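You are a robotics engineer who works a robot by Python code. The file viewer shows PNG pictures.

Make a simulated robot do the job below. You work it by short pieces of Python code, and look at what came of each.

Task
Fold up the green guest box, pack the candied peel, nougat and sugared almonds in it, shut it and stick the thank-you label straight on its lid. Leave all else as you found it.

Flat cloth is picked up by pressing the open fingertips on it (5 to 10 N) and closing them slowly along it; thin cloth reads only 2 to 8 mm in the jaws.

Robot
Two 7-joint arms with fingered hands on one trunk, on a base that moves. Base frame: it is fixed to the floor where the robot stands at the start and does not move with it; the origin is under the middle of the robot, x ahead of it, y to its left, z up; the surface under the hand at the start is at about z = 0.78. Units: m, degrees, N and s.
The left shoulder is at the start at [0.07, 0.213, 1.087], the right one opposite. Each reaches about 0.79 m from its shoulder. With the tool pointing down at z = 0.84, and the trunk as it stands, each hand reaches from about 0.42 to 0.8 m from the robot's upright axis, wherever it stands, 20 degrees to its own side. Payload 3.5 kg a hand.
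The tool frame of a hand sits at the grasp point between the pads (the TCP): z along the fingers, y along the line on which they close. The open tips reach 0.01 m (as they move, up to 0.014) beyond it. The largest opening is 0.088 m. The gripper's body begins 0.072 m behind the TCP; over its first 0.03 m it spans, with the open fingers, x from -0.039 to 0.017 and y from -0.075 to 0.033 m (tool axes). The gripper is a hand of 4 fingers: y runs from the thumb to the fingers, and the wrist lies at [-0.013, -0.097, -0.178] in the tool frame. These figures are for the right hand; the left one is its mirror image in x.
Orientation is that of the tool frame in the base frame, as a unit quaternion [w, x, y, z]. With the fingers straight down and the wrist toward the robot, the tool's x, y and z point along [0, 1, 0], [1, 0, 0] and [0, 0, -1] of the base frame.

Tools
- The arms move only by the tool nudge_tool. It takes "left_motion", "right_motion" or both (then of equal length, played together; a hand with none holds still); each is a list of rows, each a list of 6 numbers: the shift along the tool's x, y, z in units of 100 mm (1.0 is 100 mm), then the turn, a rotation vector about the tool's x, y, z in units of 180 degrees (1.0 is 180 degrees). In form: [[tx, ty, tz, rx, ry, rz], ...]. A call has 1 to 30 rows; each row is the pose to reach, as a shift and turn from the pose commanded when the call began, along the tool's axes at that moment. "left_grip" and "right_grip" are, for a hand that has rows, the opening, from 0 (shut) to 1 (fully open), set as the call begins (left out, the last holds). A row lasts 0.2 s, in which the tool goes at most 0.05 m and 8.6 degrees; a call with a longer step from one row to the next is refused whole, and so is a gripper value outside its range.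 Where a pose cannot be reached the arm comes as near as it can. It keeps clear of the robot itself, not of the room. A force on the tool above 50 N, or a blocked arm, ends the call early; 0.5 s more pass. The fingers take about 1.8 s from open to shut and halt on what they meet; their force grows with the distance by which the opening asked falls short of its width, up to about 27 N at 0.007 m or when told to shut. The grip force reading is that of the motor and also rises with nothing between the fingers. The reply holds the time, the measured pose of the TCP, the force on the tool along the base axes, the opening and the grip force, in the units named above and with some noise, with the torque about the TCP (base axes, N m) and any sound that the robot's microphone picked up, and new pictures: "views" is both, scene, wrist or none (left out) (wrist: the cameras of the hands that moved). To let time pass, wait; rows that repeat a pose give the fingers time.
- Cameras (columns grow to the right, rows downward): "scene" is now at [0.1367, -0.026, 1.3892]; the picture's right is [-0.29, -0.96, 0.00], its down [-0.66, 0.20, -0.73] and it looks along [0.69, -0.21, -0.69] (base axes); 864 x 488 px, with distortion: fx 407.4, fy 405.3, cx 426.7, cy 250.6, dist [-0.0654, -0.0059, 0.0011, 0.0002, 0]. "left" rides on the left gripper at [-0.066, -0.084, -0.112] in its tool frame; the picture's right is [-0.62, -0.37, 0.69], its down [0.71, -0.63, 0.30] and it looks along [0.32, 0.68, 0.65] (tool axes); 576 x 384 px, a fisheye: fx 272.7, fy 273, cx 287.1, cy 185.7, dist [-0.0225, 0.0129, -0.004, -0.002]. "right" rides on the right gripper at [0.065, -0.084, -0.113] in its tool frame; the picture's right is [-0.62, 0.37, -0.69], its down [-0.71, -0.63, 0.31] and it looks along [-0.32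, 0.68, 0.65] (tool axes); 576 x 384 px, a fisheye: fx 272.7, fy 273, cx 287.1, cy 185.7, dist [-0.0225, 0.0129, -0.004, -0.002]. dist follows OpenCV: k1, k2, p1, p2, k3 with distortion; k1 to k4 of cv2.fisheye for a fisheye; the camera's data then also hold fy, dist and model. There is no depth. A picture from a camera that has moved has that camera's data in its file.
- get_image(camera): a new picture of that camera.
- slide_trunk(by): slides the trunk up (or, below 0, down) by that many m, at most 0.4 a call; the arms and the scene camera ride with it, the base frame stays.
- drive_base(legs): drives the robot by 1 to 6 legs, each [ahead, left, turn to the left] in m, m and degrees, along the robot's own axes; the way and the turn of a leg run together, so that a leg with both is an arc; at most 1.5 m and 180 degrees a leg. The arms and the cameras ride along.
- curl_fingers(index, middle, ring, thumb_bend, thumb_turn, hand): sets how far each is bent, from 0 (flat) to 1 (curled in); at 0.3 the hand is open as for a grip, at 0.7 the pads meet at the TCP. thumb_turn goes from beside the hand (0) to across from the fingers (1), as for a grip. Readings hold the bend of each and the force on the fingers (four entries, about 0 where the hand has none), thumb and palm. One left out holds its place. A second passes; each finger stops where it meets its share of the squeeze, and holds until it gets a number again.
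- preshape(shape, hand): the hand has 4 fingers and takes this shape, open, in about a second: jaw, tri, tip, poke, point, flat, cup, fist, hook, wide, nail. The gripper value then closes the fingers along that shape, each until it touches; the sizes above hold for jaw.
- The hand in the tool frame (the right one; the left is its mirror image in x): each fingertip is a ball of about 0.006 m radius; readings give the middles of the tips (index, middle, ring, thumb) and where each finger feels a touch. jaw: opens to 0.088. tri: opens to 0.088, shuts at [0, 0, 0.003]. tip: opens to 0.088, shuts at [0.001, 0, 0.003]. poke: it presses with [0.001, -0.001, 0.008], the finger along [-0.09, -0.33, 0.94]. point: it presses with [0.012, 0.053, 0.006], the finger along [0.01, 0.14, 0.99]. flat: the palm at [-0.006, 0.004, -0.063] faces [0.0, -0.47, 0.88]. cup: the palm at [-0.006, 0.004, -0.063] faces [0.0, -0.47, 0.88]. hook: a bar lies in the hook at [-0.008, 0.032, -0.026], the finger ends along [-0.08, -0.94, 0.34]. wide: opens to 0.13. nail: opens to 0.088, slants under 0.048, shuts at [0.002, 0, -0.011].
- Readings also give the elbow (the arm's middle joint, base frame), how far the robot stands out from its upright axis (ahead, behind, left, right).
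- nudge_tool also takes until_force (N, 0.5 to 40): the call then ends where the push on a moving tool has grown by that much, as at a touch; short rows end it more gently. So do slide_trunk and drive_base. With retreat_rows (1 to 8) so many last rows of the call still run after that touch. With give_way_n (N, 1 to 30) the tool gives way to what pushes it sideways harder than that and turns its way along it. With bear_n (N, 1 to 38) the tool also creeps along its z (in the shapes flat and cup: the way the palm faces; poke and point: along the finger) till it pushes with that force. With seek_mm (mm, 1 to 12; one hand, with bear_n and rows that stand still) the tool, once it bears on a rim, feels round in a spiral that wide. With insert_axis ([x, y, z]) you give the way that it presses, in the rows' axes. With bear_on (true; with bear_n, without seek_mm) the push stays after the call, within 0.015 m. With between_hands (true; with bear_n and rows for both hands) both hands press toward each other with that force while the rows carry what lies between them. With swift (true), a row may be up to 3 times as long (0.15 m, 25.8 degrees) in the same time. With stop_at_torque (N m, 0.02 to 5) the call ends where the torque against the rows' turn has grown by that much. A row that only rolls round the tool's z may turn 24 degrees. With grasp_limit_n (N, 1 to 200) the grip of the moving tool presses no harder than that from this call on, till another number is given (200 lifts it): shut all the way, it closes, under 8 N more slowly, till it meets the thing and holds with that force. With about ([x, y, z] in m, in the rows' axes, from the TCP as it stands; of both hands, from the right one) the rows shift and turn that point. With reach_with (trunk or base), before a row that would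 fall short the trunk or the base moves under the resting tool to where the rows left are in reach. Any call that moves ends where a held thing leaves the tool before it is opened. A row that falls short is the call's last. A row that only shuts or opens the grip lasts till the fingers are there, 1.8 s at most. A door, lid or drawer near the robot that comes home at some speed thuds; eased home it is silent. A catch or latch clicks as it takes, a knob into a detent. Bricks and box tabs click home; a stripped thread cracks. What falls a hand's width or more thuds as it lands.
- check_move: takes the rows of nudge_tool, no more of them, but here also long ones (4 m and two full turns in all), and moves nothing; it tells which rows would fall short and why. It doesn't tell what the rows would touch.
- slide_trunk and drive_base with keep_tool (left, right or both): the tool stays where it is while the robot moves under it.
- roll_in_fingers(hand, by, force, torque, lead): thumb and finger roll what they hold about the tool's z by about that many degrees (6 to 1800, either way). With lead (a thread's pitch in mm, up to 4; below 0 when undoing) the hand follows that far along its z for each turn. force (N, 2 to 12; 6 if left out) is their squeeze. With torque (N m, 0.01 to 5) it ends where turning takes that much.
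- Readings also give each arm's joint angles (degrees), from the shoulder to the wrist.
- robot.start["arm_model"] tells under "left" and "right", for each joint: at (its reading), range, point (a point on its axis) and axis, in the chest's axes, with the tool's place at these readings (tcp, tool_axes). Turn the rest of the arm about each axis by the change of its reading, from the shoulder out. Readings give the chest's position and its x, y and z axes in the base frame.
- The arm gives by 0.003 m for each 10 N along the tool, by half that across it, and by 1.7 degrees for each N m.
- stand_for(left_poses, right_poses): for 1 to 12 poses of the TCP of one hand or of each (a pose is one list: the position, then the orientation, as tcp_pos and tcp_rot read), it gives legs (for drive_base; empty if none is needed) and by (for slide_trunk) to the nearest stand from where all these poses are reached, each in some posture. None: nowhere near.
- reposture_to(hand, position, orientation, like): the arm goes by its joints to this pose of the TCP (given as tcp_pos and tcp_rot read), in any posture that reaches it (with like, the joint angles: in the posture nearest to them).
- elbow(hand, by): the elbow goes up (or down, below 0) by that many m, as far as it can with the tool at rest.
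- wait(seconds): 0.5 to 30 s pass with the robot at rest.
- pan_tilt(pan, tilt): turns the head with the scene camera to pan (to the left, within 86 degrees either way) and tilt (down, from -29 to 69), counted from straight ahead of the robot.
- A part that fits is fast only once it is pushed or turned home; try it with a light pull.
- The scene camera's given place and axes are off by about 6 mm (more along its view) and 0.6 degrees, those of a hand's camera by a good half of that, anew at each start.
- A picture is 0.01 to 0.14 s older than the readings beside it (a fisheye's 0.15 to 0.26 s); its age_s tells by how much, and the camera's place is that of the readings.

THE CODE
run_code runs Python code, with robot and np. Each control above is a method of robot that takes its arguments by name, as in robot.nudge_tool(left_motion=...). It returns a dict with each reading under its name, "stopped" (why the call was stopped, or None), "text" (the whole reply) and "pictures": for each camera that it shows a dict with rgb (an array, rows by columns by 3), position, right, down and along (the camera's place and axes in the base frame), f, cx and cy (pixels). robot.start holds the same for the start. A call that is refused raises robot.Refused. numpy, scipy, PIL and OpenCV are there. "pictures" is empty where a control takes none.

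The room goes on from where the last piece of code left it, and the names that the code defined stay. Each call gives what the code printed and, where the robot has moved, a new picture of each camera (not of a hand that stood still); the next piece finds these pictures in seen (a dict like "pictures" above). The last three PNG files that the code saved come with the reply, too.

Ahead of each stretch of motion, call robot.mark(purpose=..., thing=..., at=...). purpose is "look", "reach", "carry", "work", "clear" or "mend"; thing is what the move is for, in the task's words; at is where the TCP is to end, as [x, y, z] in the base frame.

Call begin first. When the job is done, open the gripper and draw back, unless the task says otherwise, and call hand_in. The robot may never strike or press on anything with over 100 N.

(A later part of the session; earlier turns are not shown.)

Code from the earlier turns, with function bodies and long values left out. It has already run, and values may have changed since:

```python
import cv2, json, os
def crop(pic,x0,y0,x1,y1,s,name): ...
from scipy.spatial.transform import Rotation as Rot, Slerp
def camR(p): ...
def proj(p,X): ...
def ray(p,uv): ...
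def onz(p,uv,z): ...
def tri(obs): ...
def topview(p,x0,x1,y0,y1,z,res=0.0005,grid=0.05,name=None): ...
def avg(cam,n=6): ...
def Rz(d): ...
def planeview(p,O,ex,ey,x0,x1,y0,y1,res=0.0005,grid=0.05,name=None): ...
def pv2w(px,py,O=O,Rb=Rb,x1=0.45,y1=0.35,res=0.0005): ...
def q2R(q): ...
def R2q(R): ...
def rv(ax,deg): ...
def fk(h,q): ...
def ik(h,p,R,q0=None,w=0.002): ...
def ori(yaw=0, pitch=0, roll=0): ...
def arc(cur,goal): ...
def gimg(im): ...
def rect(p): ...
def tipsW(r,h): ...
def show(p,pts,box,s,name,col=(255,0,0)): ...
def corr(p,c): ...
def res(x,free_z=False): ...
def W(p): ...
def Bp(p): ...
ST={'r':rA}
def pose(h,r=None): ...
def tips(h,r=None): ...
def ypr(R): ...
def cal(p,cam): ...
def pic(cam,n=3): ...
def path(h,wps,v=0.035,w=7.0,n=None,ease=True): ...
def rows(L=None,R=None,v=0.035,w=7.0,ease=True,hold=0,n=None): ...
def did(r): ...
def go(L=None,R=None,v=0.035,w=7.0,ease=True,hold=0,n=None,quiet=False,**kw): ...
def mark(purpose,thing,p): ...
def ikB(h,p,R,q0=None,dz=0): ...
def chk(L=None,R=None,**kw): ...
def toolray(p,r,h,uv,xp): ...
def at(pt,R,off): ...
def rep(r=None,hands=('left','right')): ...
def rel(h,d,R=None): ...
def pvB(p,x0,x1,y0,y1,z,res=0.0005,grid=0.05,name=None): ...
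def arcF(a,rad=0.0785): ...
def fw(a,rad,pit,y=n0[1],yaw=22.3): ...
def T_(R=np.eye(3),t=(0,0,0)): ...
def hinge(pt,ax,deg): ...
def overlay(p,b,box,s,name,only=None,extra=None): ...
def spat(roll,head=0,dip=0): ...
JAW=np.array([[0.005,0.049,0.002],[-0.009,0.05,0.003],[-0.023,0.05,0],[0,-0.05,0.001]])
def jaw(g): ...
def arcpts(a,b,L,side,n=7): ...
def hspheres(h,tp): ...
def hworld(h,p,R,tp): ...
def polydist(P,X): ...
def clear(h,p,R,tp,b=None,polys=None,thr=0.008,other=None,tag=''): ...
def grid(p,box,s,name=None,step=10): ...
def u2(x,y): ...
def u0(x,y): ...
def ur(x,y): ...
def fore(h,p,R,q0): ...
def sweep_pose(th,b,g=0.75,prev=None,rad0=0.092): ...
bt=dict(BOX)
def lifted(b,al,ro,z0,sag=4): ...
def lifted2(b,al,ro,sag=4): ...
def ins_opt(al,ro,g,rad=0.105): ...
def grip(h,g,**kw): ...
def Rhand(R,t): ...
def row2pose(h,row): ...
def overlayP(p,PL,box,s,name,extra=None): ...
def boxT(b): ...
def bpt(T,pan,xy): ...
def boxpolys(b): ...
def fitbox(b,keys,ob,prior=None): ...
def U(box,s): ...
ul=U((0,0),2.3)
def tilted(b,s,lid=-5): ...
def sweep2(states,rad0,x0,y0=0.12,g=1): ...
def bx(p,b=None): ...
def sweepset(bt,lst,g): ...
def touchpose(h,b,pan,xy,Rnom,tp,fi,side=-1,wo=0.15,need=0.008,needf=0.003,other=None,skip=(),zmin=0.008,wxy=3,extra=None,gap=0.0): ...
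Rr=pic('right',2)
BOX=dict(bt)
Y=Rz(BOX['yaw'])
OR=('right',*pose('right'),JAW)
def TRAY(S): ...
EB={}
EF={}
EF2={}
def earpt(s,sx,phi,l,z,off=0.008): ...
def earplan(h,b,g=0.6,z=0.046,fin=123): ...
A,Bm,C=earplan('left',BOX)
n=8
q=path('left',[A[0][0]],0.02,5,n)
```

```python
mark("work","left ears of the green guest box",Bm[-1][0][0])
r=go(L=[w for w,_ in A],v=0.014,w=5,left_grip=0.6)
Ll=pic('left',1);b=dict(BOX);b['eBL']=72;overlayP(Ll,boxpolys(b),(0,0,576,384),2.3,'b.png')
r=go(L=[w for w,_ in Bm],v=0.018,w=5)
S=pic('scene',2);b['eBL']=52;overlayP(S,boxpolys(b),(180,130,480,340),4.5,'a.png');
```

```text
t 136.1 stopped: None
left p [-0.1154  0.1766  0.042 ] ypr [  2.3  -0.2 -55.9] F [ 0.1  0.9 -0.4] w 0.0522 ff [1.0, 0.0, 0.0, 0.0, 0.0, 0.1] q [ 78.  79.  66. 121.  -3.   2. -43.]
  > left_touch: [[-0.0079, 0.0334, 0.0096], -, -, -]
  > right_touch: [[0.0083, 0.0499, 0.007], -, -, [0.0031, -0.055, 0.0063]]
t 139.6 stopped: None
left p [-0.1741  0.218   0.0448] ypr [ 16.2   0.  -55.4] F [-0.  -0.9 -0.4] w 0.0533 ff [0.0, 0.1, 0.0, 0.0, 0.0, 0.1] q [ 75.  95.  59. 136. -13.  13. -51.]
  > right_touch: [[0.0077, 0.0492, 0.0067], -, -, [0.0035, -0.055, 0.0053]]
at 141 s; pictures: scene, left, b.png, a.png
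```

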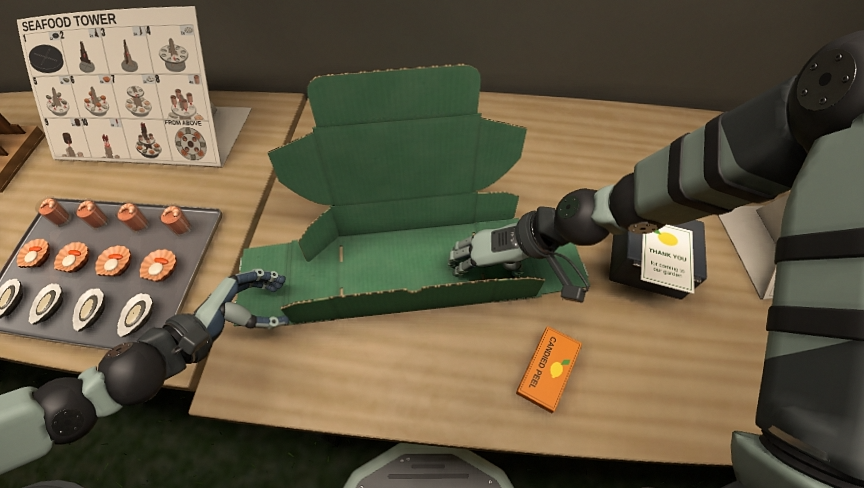

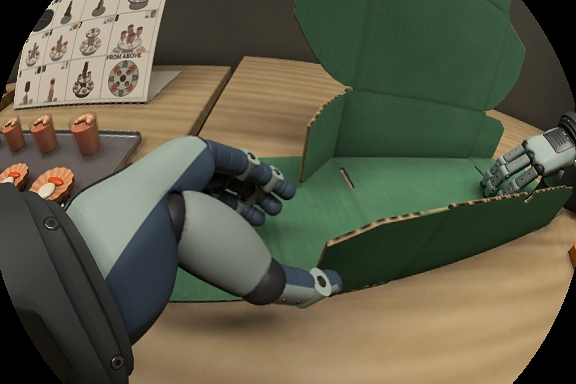

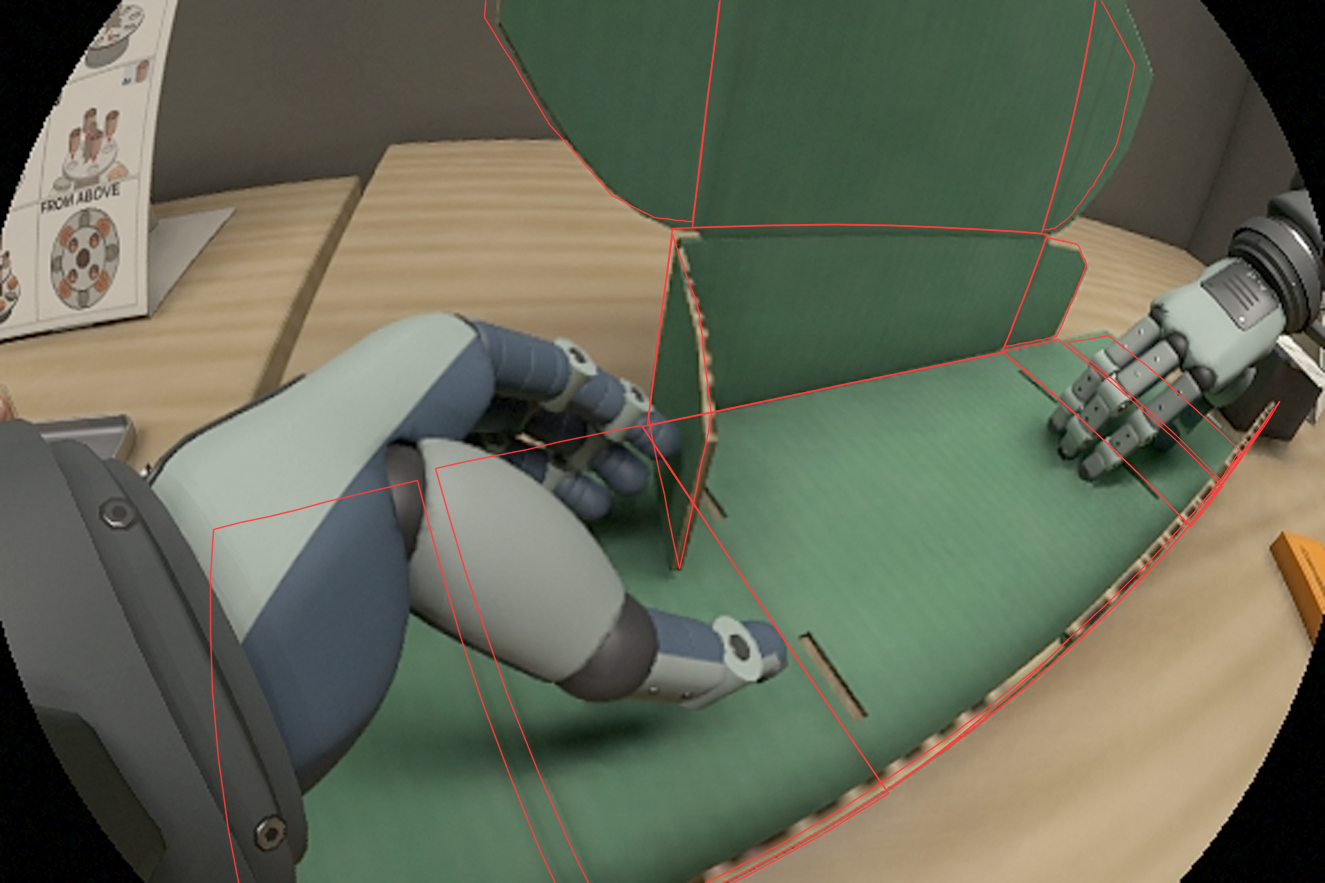

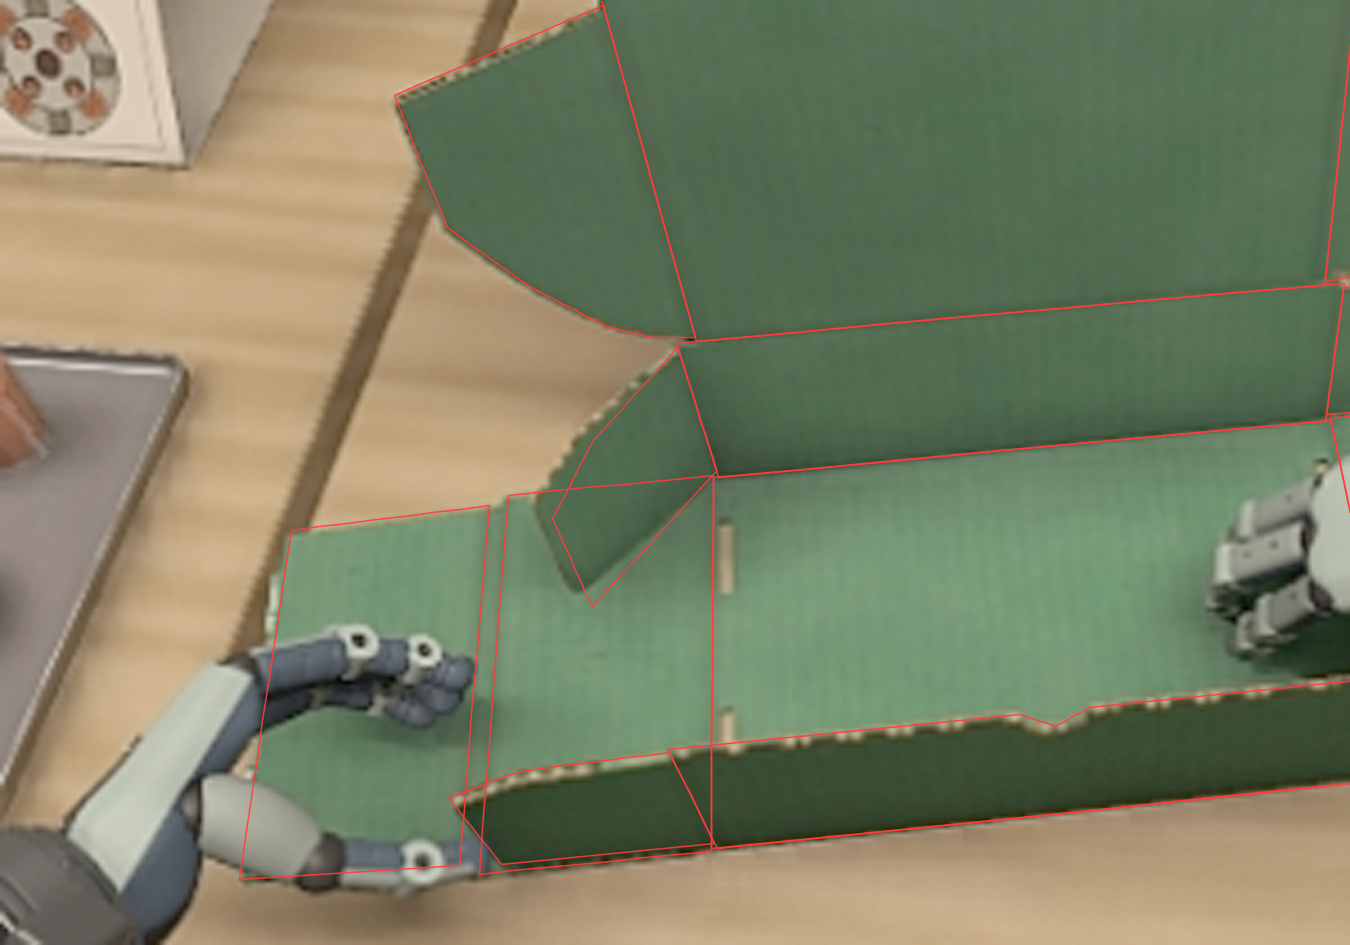

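```python
def earC(h,b,g=0.76,z=0.046,fin=123):
    s=1 if h=='left' else -1;m=np.array([-s,1,1]);tp=jaw(g);Tm=tp[3]*m;Y=Rz(b['yaw']);n='L' if s>0 else 'R';half=(tp[0][1]-tp[3][1])/2
    o=lambda yaw,t:Y@ori(s*yaw,0,-s*t);lf=lambda ph:(0.077-half+0.008*np.cos(np.radians(ph)))/np.sin(np.radians(ph))
    return [(at(bx(earpt(s,-1,ph,l,z),b),o(yw,55),Tm),{'eF'+n:ph,'eB'+n:pb}) for ph,l,yw,pb in ((-4,0.057,12,45),(22,0.058,15,45),(48,0.056,15,45),(70,lf(70),4,65),(95,lf(95),0,95),(fin,lf(fin),0,fin))]
C=earC('left',BOX)
for (p,R),st in C:
    b=dict(BOX);b.update(st);clear('left',p,R,jaw(0.76),b,thr=0.009,tag=str(st),other=OR)
c=chk(L=[w for w,_ in C],v=0.011,w=4)
mark("work","left ears of the green guest box",C[-1][0][0])
r=go(L=[w for w,_ in C],v=0.011,w=4,left_grip=0.76);rep(r,['right'])
S=pic('scene',1);Ll=pic('left',1);overlayP(S,boxpolys(b),(180,130,480,340),4.5,'a.png');overlayP(Ll,boxpolys(b),(0,0,576,384),2.3,'b.png');
```

```text
{'eFL': -4, 'eBL': 45} left thbT-eFL -0, thb-eFL 6
{'eFL': 22, 'eBL': 45} left thbT-eFL -0
{'eFL': 48, 'eBL': 45} left thbT-eFL -0, idxT-eBL 5
{'eFL': 70, 'eBL': 65} left idxT-eBL -2, thbT-eFL 0, midT-eBL 5
{'eFL': 95, 'eBL': 95} left idxT-eBL -3, thbT-eFL 0, midT-eBL 4
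{'eFL': 123, 'eBL': 123} left idxT-eBL -1, thbT-eFL 0, midT-eBL 4
every row is in reach
t 146.6 stopped: None
left p [-0.1076  0.1309  0.0454] ypr [  6.    0.2 -54.9] F [1.2 2.  0.9] w 0.0624 ff [1.1, 0.1, 0.0, 0.0, 1.3, 0.0] q [ 78.  72.  67. 126.  -4.  17. -41.]
  > left_touch: [[-0.0074, 0.0409, 0.0091], -, -, [-0.0029, -0.0452, 0.0082]]
  > right_touch: [[0.0079, 0.0499, 0.0071], -, -, [0.0036, -0.0547, 0.0062]]
t 146.6 stopped: None
right p [-0.1075 -0.0917  0.0101] ypr [87.3  1.3 -9.8] F [-1.6 -0.6 22.5] w 0.0769 ff [13.1, 0.1, 0.0, 0.1, 9.3, 0.0] q [124.  15.   8. 112. -24.  -6. -94.]
  > left_touch: [[-0.0074, 0.0409, 0.0091], -, -, [-0.0029, -0.0452, 0.0082]]
  > right_touch: [[0.0079, 0.0499, 0.0071], -, -, [0.0036, -0.0547, 0.0062]]
at 148 s; pictures: scene, left, a.png, b.png
```

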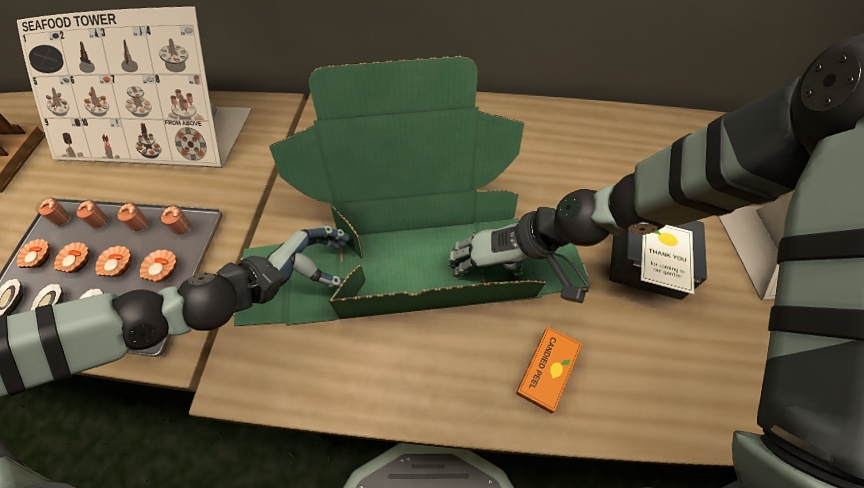

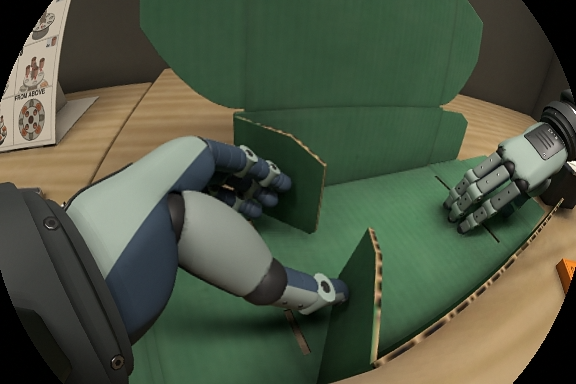

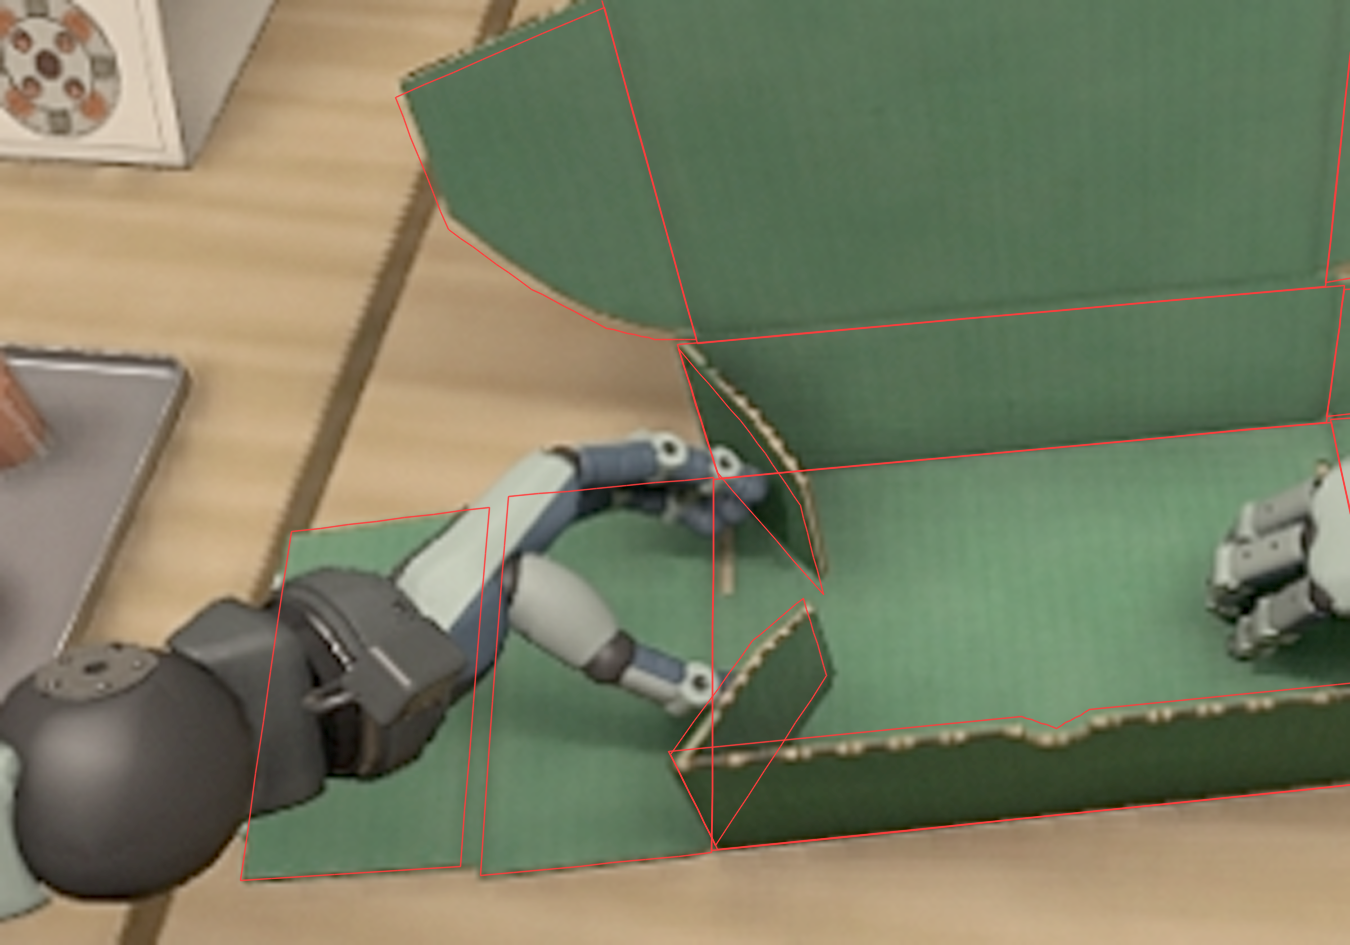

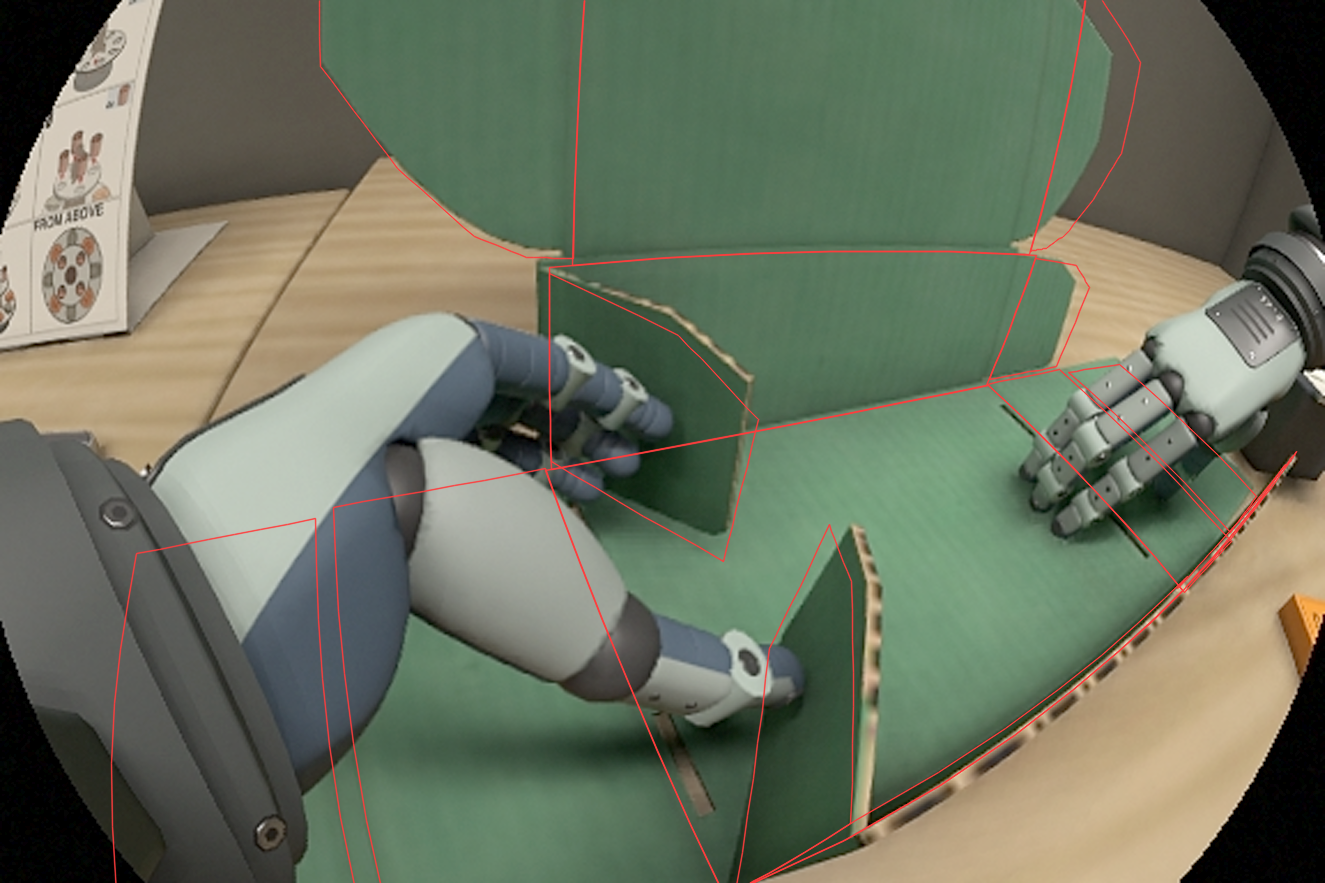

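```python
BOX.update(eFL=93,eBL=93);Y=Rz(BOX['yaw'])
p,R=pose('left');RhL=Y@ori(-88,0.3,0);phL=bx([-0.008,0.057,0.0125]);sl=Slerp([0,1],Rot.from_matrix([R,RhL]))
Lw=[(p+Y@[0,0.035,0.002],R),(p+Y@[0,0.048,0.045],sl(0.2).as_matrix()),(bx([-0.008,0.115,0.115]),sl(0.7).as_matrix()),(phL+[0,0,0.088],RhL),(phL+[0,0,0.004],RhL)]
n=path('left',Lw,0.025,7);q=path('left',Lw,0.025,7,n);print(n)
for k in range(2,n): clear('left',*row2pose('left',q[k]),jaw(0.72),BOX,thr=0.009,tag=str(k),other=OR)
c=chk(L=Lw,v=0.025)
```

```text
22
2 left 
3 left 
4 left 
5 left 
6 left 
7 left 
8 left 
9 left 
10 left 
11 left 
12 left 
13 left 
14 left 
15 left 
16 left 
17 left 
18 left thbT-eFL 8
19 left thb-eFL 6, thbT-eFL 7
20 left thb-eFL 6, thbT-eFL 7, midT-base 9
21 left midT-base 4, idxT-base 5, thbT-base 5, thb-eFL 6, midT-table 6, idxT-table 7, thbT-table 7, rngT-base 7, thbT-eFL 7
every row is in reach
at 150 s; pictures: scene
```

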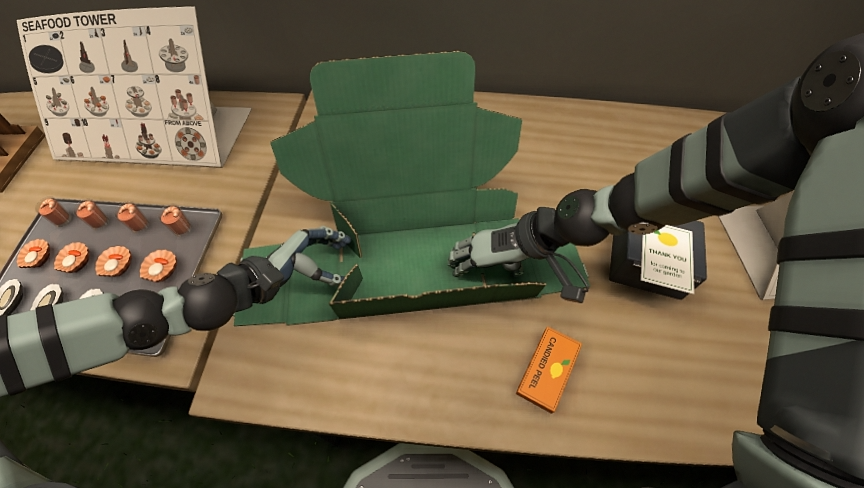

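```python
mark("reach","floor of the green guest box",phL)
r=go(L=Lw,v=0.025,left_grip=0.72)
r=go(L=[(phL+[0,0,-0.0045],RhL)],n=3,hold=1,ease=False)
S=pic('scene',2);Ll=pic('left',1);Rr=pic('right',1)
overlayP(S,boxpolys(BOX),(200,30,640,340),3.2,'a.png');overlayP(Rr,boxpolys(BOX),(0,0,576,384),2.3,'b.png');
```

```text
t 152.4 stopped: stopped in row 5 (left hand): the held thing left the tool; the commanded pose is now the measured one
left p [-0.1119  0.1646  0.0548] ypr [  3.4   1.2 -53.2] F [ 0.   0.  -0.4] w 0.0626 ff [0.0, 0.1, 0.0, 0.0, 0.1, 0.0] q [ 82.  79.  66. 126.  -0.   9. -43.]
  > right_touch: [[0.0078, 0.0429, 0.01], -, -, [0.0076, -0.0516, 0.0067]]
Traceback (most recent call last):
  File "code62", line 4, in <module>
    r=go(L=[(phL+[0,0,-0.0045],RhL)],n=3,hold=1,ease=False)
  File "code12", line 43, in go
    r=did(robot.nudge_tool(**rows(L,R,v,w,ease,hold,n),**kw))
          ~~~~~~~~~~~~~~~~^^^^^^^^^^^^^^^^^^^^^^^^^^^^^^^^^^
Refused: row 1 steps farther than a row can; nothing moved
at 153 s; pictures: scene, right, left
```

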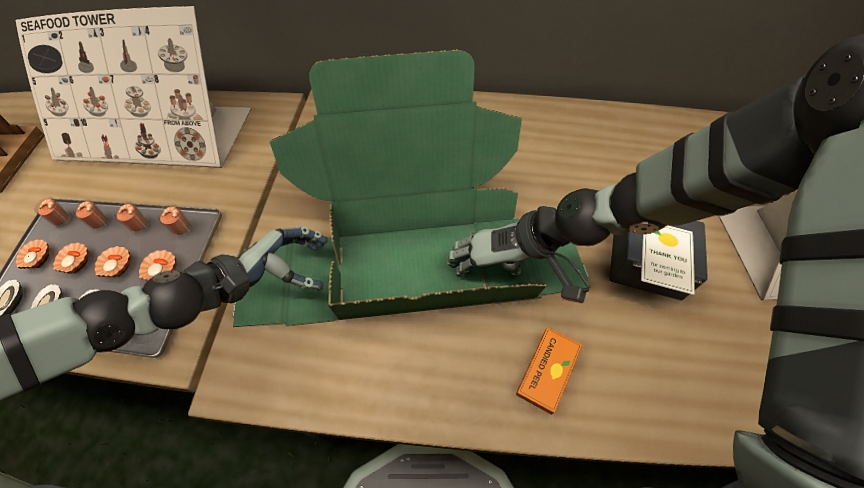

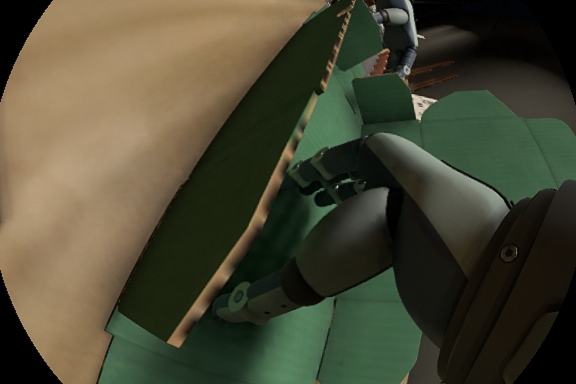

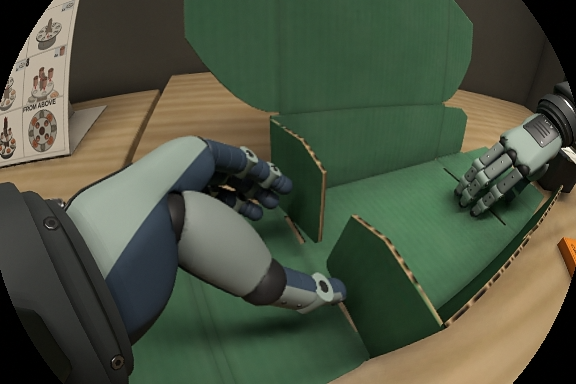

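```python
class Stop(Exception): pass
def go(L=None,R=None,v=0.035,w=7.0,ease=True,hold=0,n=None,quiet=False,**kw):
    r=did(robot.nudge_tool(**rows(L,R,v,w,ease,hold,n),**kw))
    if not quiet: rep(r,[h for h,x in (('left',L),('right',R)) if x])
    if r['stopped'] and not ('until_force' in kw and 'as much as was asked' in r['stopped']): raise Stop(r['stopped'])
    return r
r=ST['r'];rep(r,['right']);print(r['right_fingertips'],r['right_bend'])
S=pic('scene',3);Ll=pic('left',2);Rr=pic('right',2)
overlayP(S,boxpolys(BOX),(200,30,640,340),3.2,'a.png');overlayP(Ll,boxpolys(BOX),(0,0,576,384),2.3,'b.png');overlayP(Rr,boxpolys(BOX),(0,0,576,384),2.3,'c.png');
```

```text
t 152.4 stopped: stopped in row 5 (left hand): the held thing left the tool; the commanded pose is now the measured one
right p [-0.1058 -0.0916  0.012 ] ypr [87.3  1.6 -9.6] F [-1.4  2.3  4. ] w 0.0757 ff [2.6, 0.0, 0.1, 0.0, 1.8, 0.0] q [124.  15.   8. 112. -24.  -6. -94.]
  > right_touch: [[0.0078, 0.0429, 0.01], -, -, [0.0076, -0.0516, 0.0067]]
[[0.0046, 0.0391, 0.0051], [-0.009, 0.05, 0.0037], [-0.0231, 0.0498, -0.0003], [0.0033, -0.0472, 0.0008]] [0.38, 0.3, 0.3, 0.38, 0.96]
at 156 s; pictures: a.png, b.png, c.png
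```

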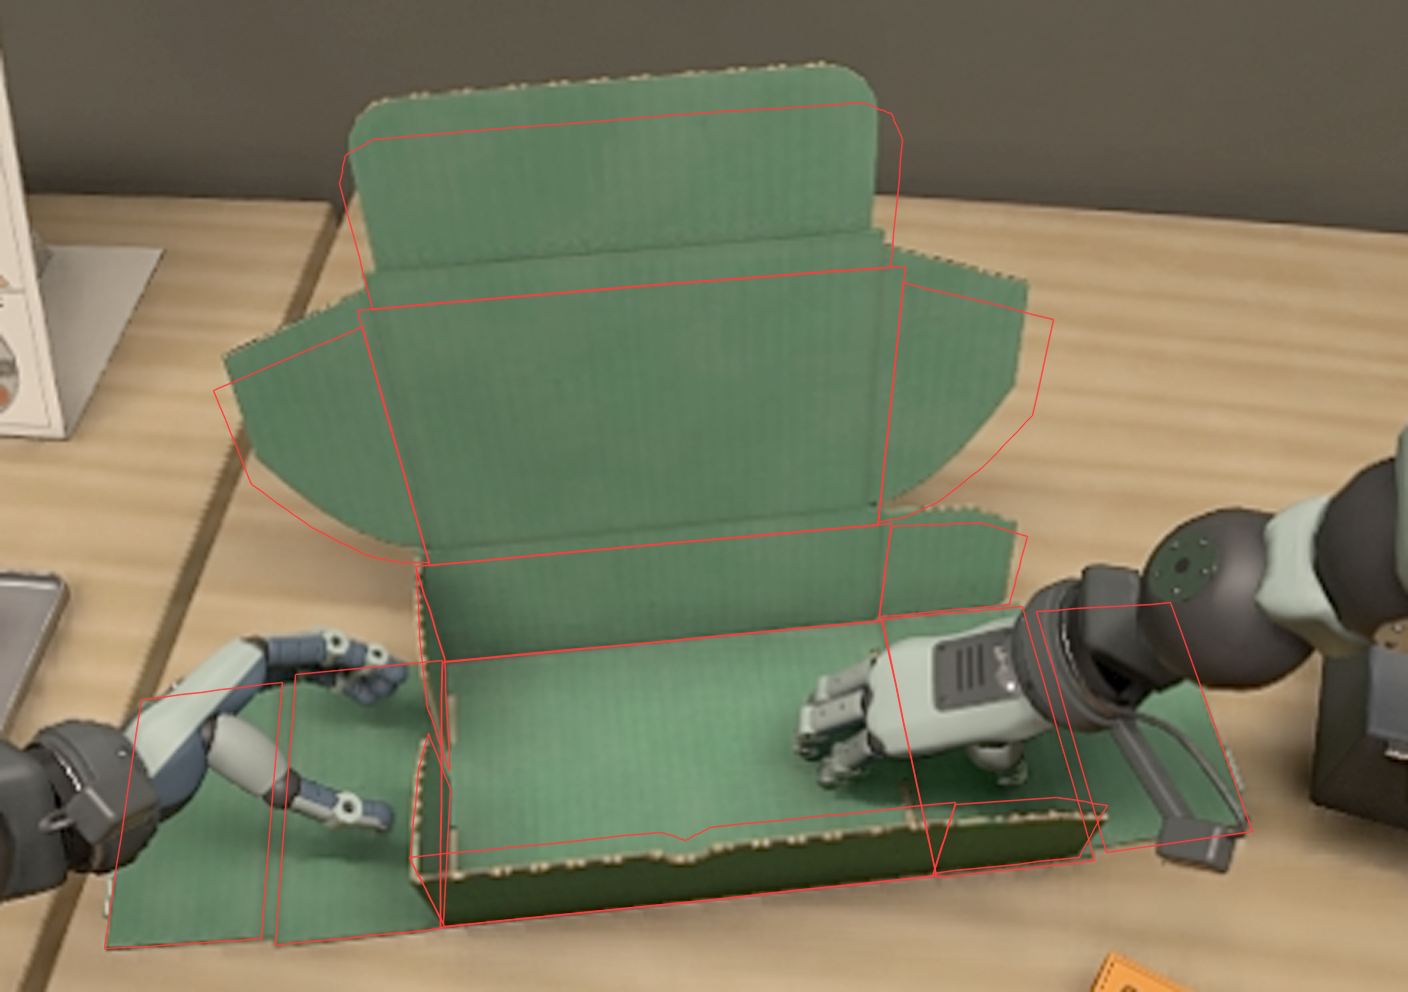

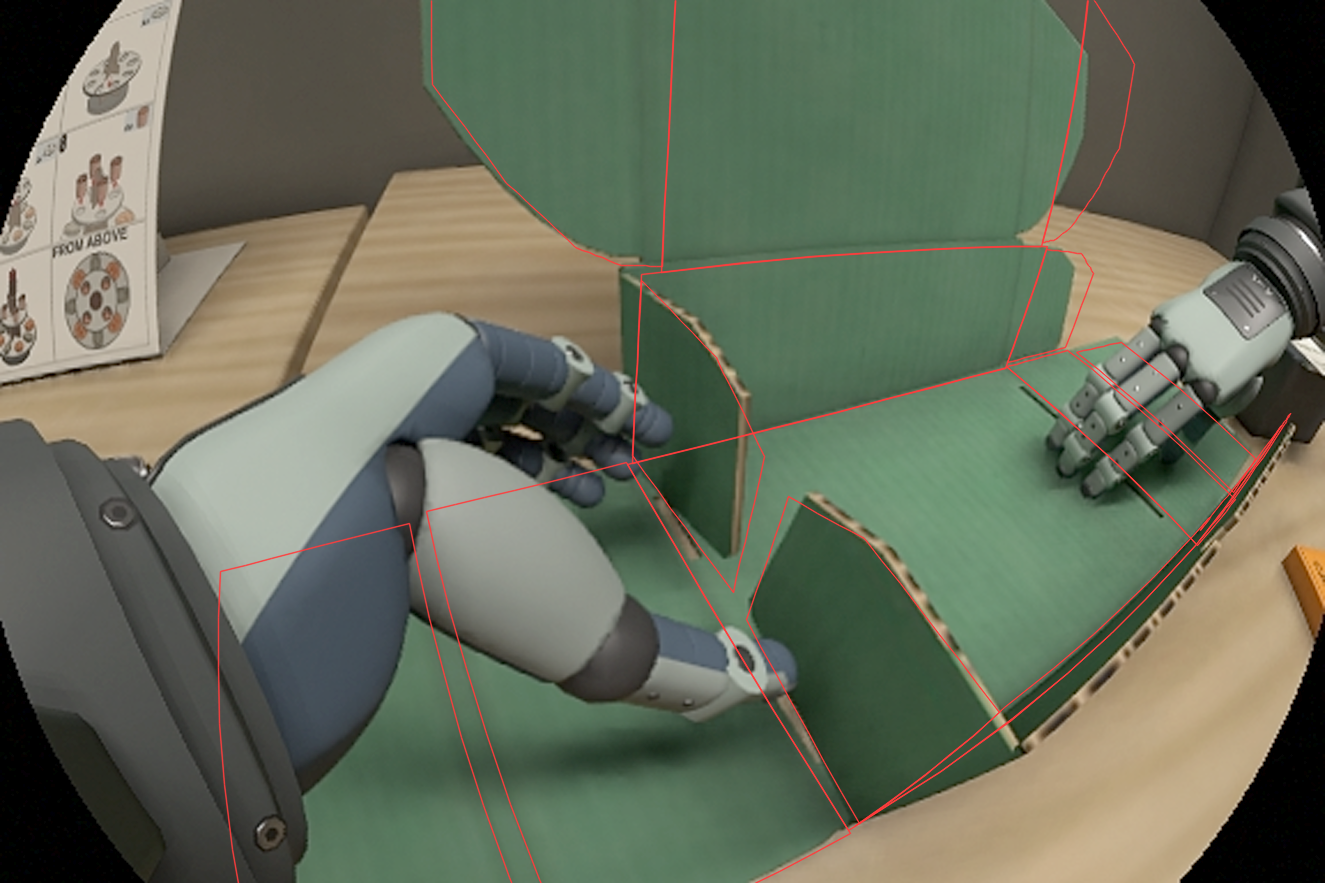

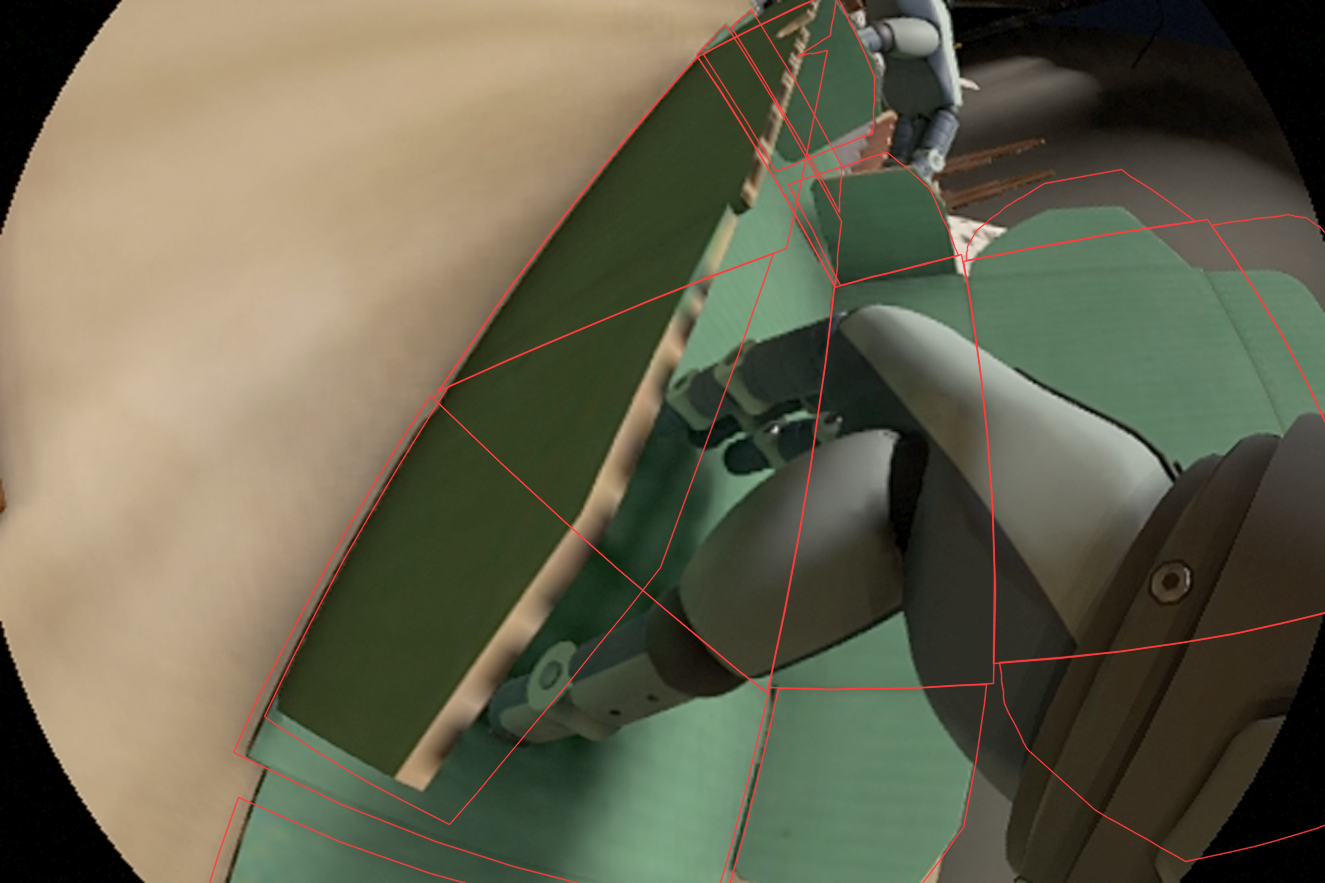

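```python
u=U((200,30),3.2);ur_=U((0,0),2.3)
ob=[(S,'iL',(-.0715,.282),u(105,947)),(S,'wL',(.274,.179),u(222,355)),(S,'eBR',(.137,-.1905),u(1016,522)),(S,'wR',(.274,-.179),u(1028,282)),(S,'wR',(.22,-.179),u(1015,384)),(S,'lid',(.306,.111),u(364,273)),(S,'lid',(.306,-.111),u(883,230)),(S,'F',(-.1455,0),u(680,858)),(S,'iR',(-.0715,-.282),u(1250,832)),(S,'eFR',(-.137,-.1905),u(1104,822)),(S,'F',(-.156,.118),u(412,879)),(S,'base',(-.077,.12),u(443,926)),
(Ll,'wL',(.22,.179),ul(424,88)),(Ll,'B',(.156,.118),ul(620,268)),(Ll,'F',(-.156,.118),ul(1025,752)),(Ll,'eFL',(-.137,.1905),ul(810,494)),(Ll,'eBL',(.137,.1905),ul(745,396)),(Ll,'eBL',(.081,.1905),ul(735,556)),(Ll,'eFL',(-.081,.1905),ul(750,607))]
BOX=fitbox(BOX,['x','y','yaw','F','B','lid','eFL','eBL','wL'],ob);Y=Rz(BOX['yaw'])
p,R=pose('left');RhL=Y@ori(-88,0.3,0);phL=bx([-0.008,0.057,0.0125]);sl=Slerp([0,1],Rot.from_matrix([R,RhL]))
Lw=[(p+Y@[0,0.014,0.04],sl(0.2).as_matrix()),(bx([-0.008,0.115,0.12]),sl(0.7).as_matrix()),(phL+[0,0,0.09],RhL),(phL+[0,0,0.004],RhL)]
mark("reach","floor of the green guest box",phL)
r=go(L=Lw,v=0.025,left_grip=0.72)
r=go(L=[(phL+[0,0,-0.0045],RhL)],n=3,hold=1,ease=False)
```

```text
{'x': -0.095, 'y': 0.0294, 'yaw': 6.2899, 'F': 82.6084, 'B': 77.5322, 'lid': 0.7054, 'eFL': 93.6568, 'eBL': 94.0476, 'wL': 3.1252} res [1.2 1.1 0.8 1.5 1.2 2.  1.6 1.1 0.6 1.3 2.2 1.9 2.  2.7 0.5 0.1 1.3 2.6 0.1]
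t 160.9 stopped: None
left p [-0.1092  0.0876  0.016 ] ypr [-81.4   0.7   0.2] F [-0.3 -0.6 -0.8] w 0.0639 ff [0.1, 0.1, 0.0, 0.1, 0.0, 0.0] q [  97.   43.   66.  108.   34.  -11. -105.]
  > right_touch: [-, -, -, [0.0029, -0.0525, 0.0072]]
t 162.6 stopped: None
left p [-0.109   0.082   0.0124] ypr [-81.8   0.6  -0.1] F [-0.3  1.5  7.4] w 0.0631 ff [0.0, 6.9, 0.0, 0.0, 0.7, 0.0] q [  97.   42.   66.  107.   34.  -11. -105.]
  > left_touch: [-, [0.0079, 0.035, 0.01], -, [-0.002, -0.0432, 0.0085]]
  > right_touch: [-, -, -, [0.0046, -0.0531, 0.0072]]
at 163 s; pictures: scene, right, left
```

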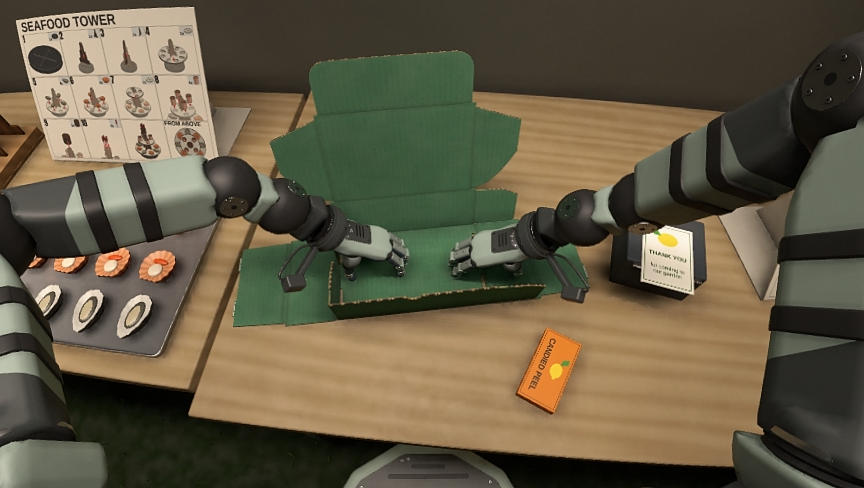

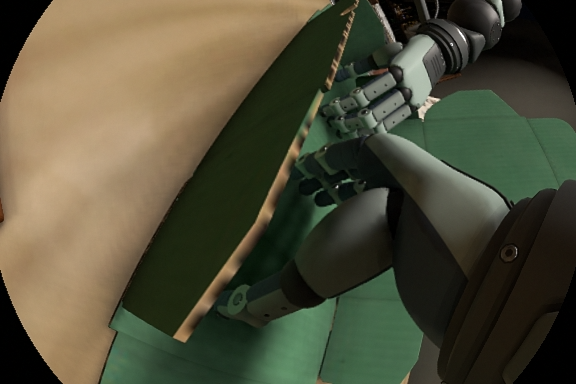

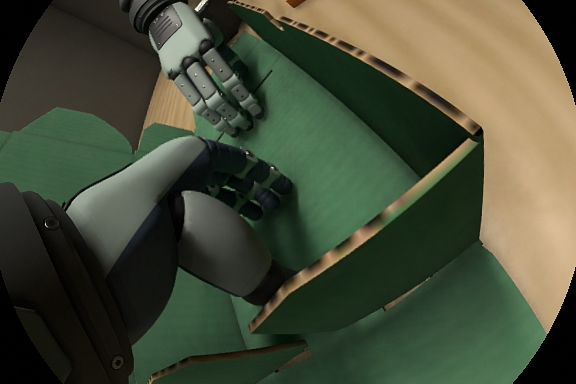

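```python
def DISPd(S):
    P=np.array([[-0.0186,-0.3266],[-0.1192,-0.2945],[-0.157,-0.303],[-0.181,-0.377],[-0.155,-0.406],[-0.052,-0.438]],np.float32)*1000
    d=np.array([max(0,-cv2.pointPolygonTest(P,(float(a*1000),float(b*1000)),True)) for a,b in S[:,:2]])/1000
    return np.hypot(d,np.maximum(0,S[:,2]-0.077))-S[:,3]
g=0.3;tp=jaw(g);s=-1;o=lambda yaw,t:Y@ori(s*yaw,0,-s*t)
A=[(at(bx(earpt(s,1,ph,l,z)),o(yw,t),tp[0]),{'eBR':max(ph,0),'B':wb}) for ph,l,z,yw,t,wb in ((-16,0.058,0.05,-24,55,78),(5,0.058,0.052,-22,55,86),(35,0.059,0.052,-16,53,90),(65,0.06,0.048,-8,50,90),(92,0.06,0.043,0,48,90),(118,0.06,0.04,6,48,88))]
Ain=[(bx([-0.02,-0.165,0.04]),Y@ori(65,5,10)),at(bx([0.05,-0.222,0.052]),Y@ori(35,0,42),tp[0]),at(bx([0.10,-0.214,0.05]),o(-24,55),tp[0]),at(bx([0.108,-0.192,0.05]),o(-24,55),tp[0])]
Bm=[at(bx(earpt(s,1,85,0.06,0.042)),o(2,48),tp[0]),at(bx([-0.04,-0.185,0.048]),o(6,50),tp[3]),at(bx([-0.075,-0.214,0.05]),o(10,52),tp[3]),at(bx([-0.098,-0.208,0.05]),o(12,52),tp[3])]
C=[(at(bx(earpt(s,-1,ph,l,z)),o(yw,t),tp[3]),{'eFR':max(ph,0),'eBR':max(90,ph),'F':wf,'B':88}) for ph,l,z,yw,t,wf in ((-12,0.059,0.05,14,52,83),(10,0.059,0.052,14,52,88),(38,0.06,0.052,12,52,90),(66,0.06,0.048,6,50,90),(93,0.059,0.043,0,48,90),(123,0.062,0.04,0,48,89))]
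OL=('left',*pose('left'),jaw(0.72))
for (p,R),st in A+C:
    b=dict(BOX);b.update(st);clear('right',p,R,tp,b,thr=0.008,tag=str(st)+str(DISPd(hworld('right',p,R,tp)[0]).min().round(3)),other=OL)
def trace(h,wps,tp,b,thr=0.008,v=0.015,other=None,start=None):
    seq=[start or pose(h)]+list(wps)
    for i in range(len(wps)):
        (p0,R0),(p1,R1)=seq[i],seq[i+1];sl=Slerp([0,1],Rot.from_matrix([R0,R1]))
        for t in (0.25,0.5,0.75,1):
            p=np.array(p0)*(1-t)+np.array(p1)*t;R=sl(t).as_matrix();S_=hworld(h,p,R,tp)[0];d=min(DISPd(S_).min(),TRAY(S_).min())
            clear(h,p,R,tp,b,thr=thr,tag='%.2f'%(i+t)+(' OBST %.3f'%d if d<0.02 else ''),other=other)
trace('right',Ain+[A[0][0]],jaw(0.4),BOX)
b=dict(BOX);b.update(eBR=90,B=88);trace('right',Bm[1:]+[C[0][0]],tp,b,start=Bm[0])
c=chk(R=Ain+[w for w,_ in A],v=0.025);c=chk(R=Ain[:2]+Bm+[w for w,_ in C],v=0.03,w=8)
```

```text
{'eBR': 0, 'B': 78}0.03 right idxT-eBR 6
{'eBR': 5, 'B': 86}0.026 right idxT-eBR -3, midT-eBR 2, rngT-eBR 7
{'eBR': 35, 'B': 90}0.026 right idxT-eBR 0, midT-eBR 7
{'eBR': 65, 'B': 90}0.034 right idxT-eBR 0
{'eBR': 92, 'B': 90}0.055 right idxT-eBR 0
{'eBR': 118, 'B': 88}0.082 right idxT-eBR 1
{'eFR': 0, 'eBR': 90, 'F': 83, 'B': 88}0.05 right thbT-eFR 6
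{'eFR': 10, 'eBR': 90, 'F': 88, 'B': 88}0.038 right thbT-eFR -2
{'eFR': 38, 'eBR': 90, 'F': 90, 'B': 88}0.034 right thbT-eFR 0
{'eFR': 66, 'eBR': 90, 'F': 90, 'B': 88}0.046 right thbT-eFR 0
{'eFR': 93, 'eBR': 93, 'F': 90, 'B': 88}0.06 right idxT-eBR -3, thbT-eFR 0, midT-eBR 6
{'eFR': 123, 'eBR': 123, 'F': 89, 'B': 88}0.08 right idxT-eBR -0, thbT-eFR 1, idx-eBR 5, midT-eBR 7
0.25 right thbT-sR 5, idxT-base 7, thbT-table 7, midT-base 7
0.50 right 
0.75 right 
1.00 right 
1.25 right 
1.50 right 
1.75 right 
2.00 right 
2.25 right 
2.50 OBST 0.018 right 
2.75 OBST 0.019 right 
3.00 right 
3.25 right 
3.50 right 
3.75 right 
4.00 right 
4.25 right 
4.50 right 
4.75 right 
5.00 right 
0.25 right 
0.50 right 
0.75 right 
1.00 OBST 0.019 right 
1.25 OBST 0.015 right 
1.50 OBST 0.012 right 
1.75 OBST 0.012 right 
2.00 OBST 0.009 right 
2.25 OBST 0.011 right 
2.50 OBST 0.013 right 
2.75 OBST 0.015 right 
3.00 OBST 0.017 right 
3.25 right 
3.50 right thbT-eFR 6
3.75 right thbT-eFR 6
4.00 right thbT-eFR 6
every row is in reach
every row is in reach
at 166 s; pictures: scene
```

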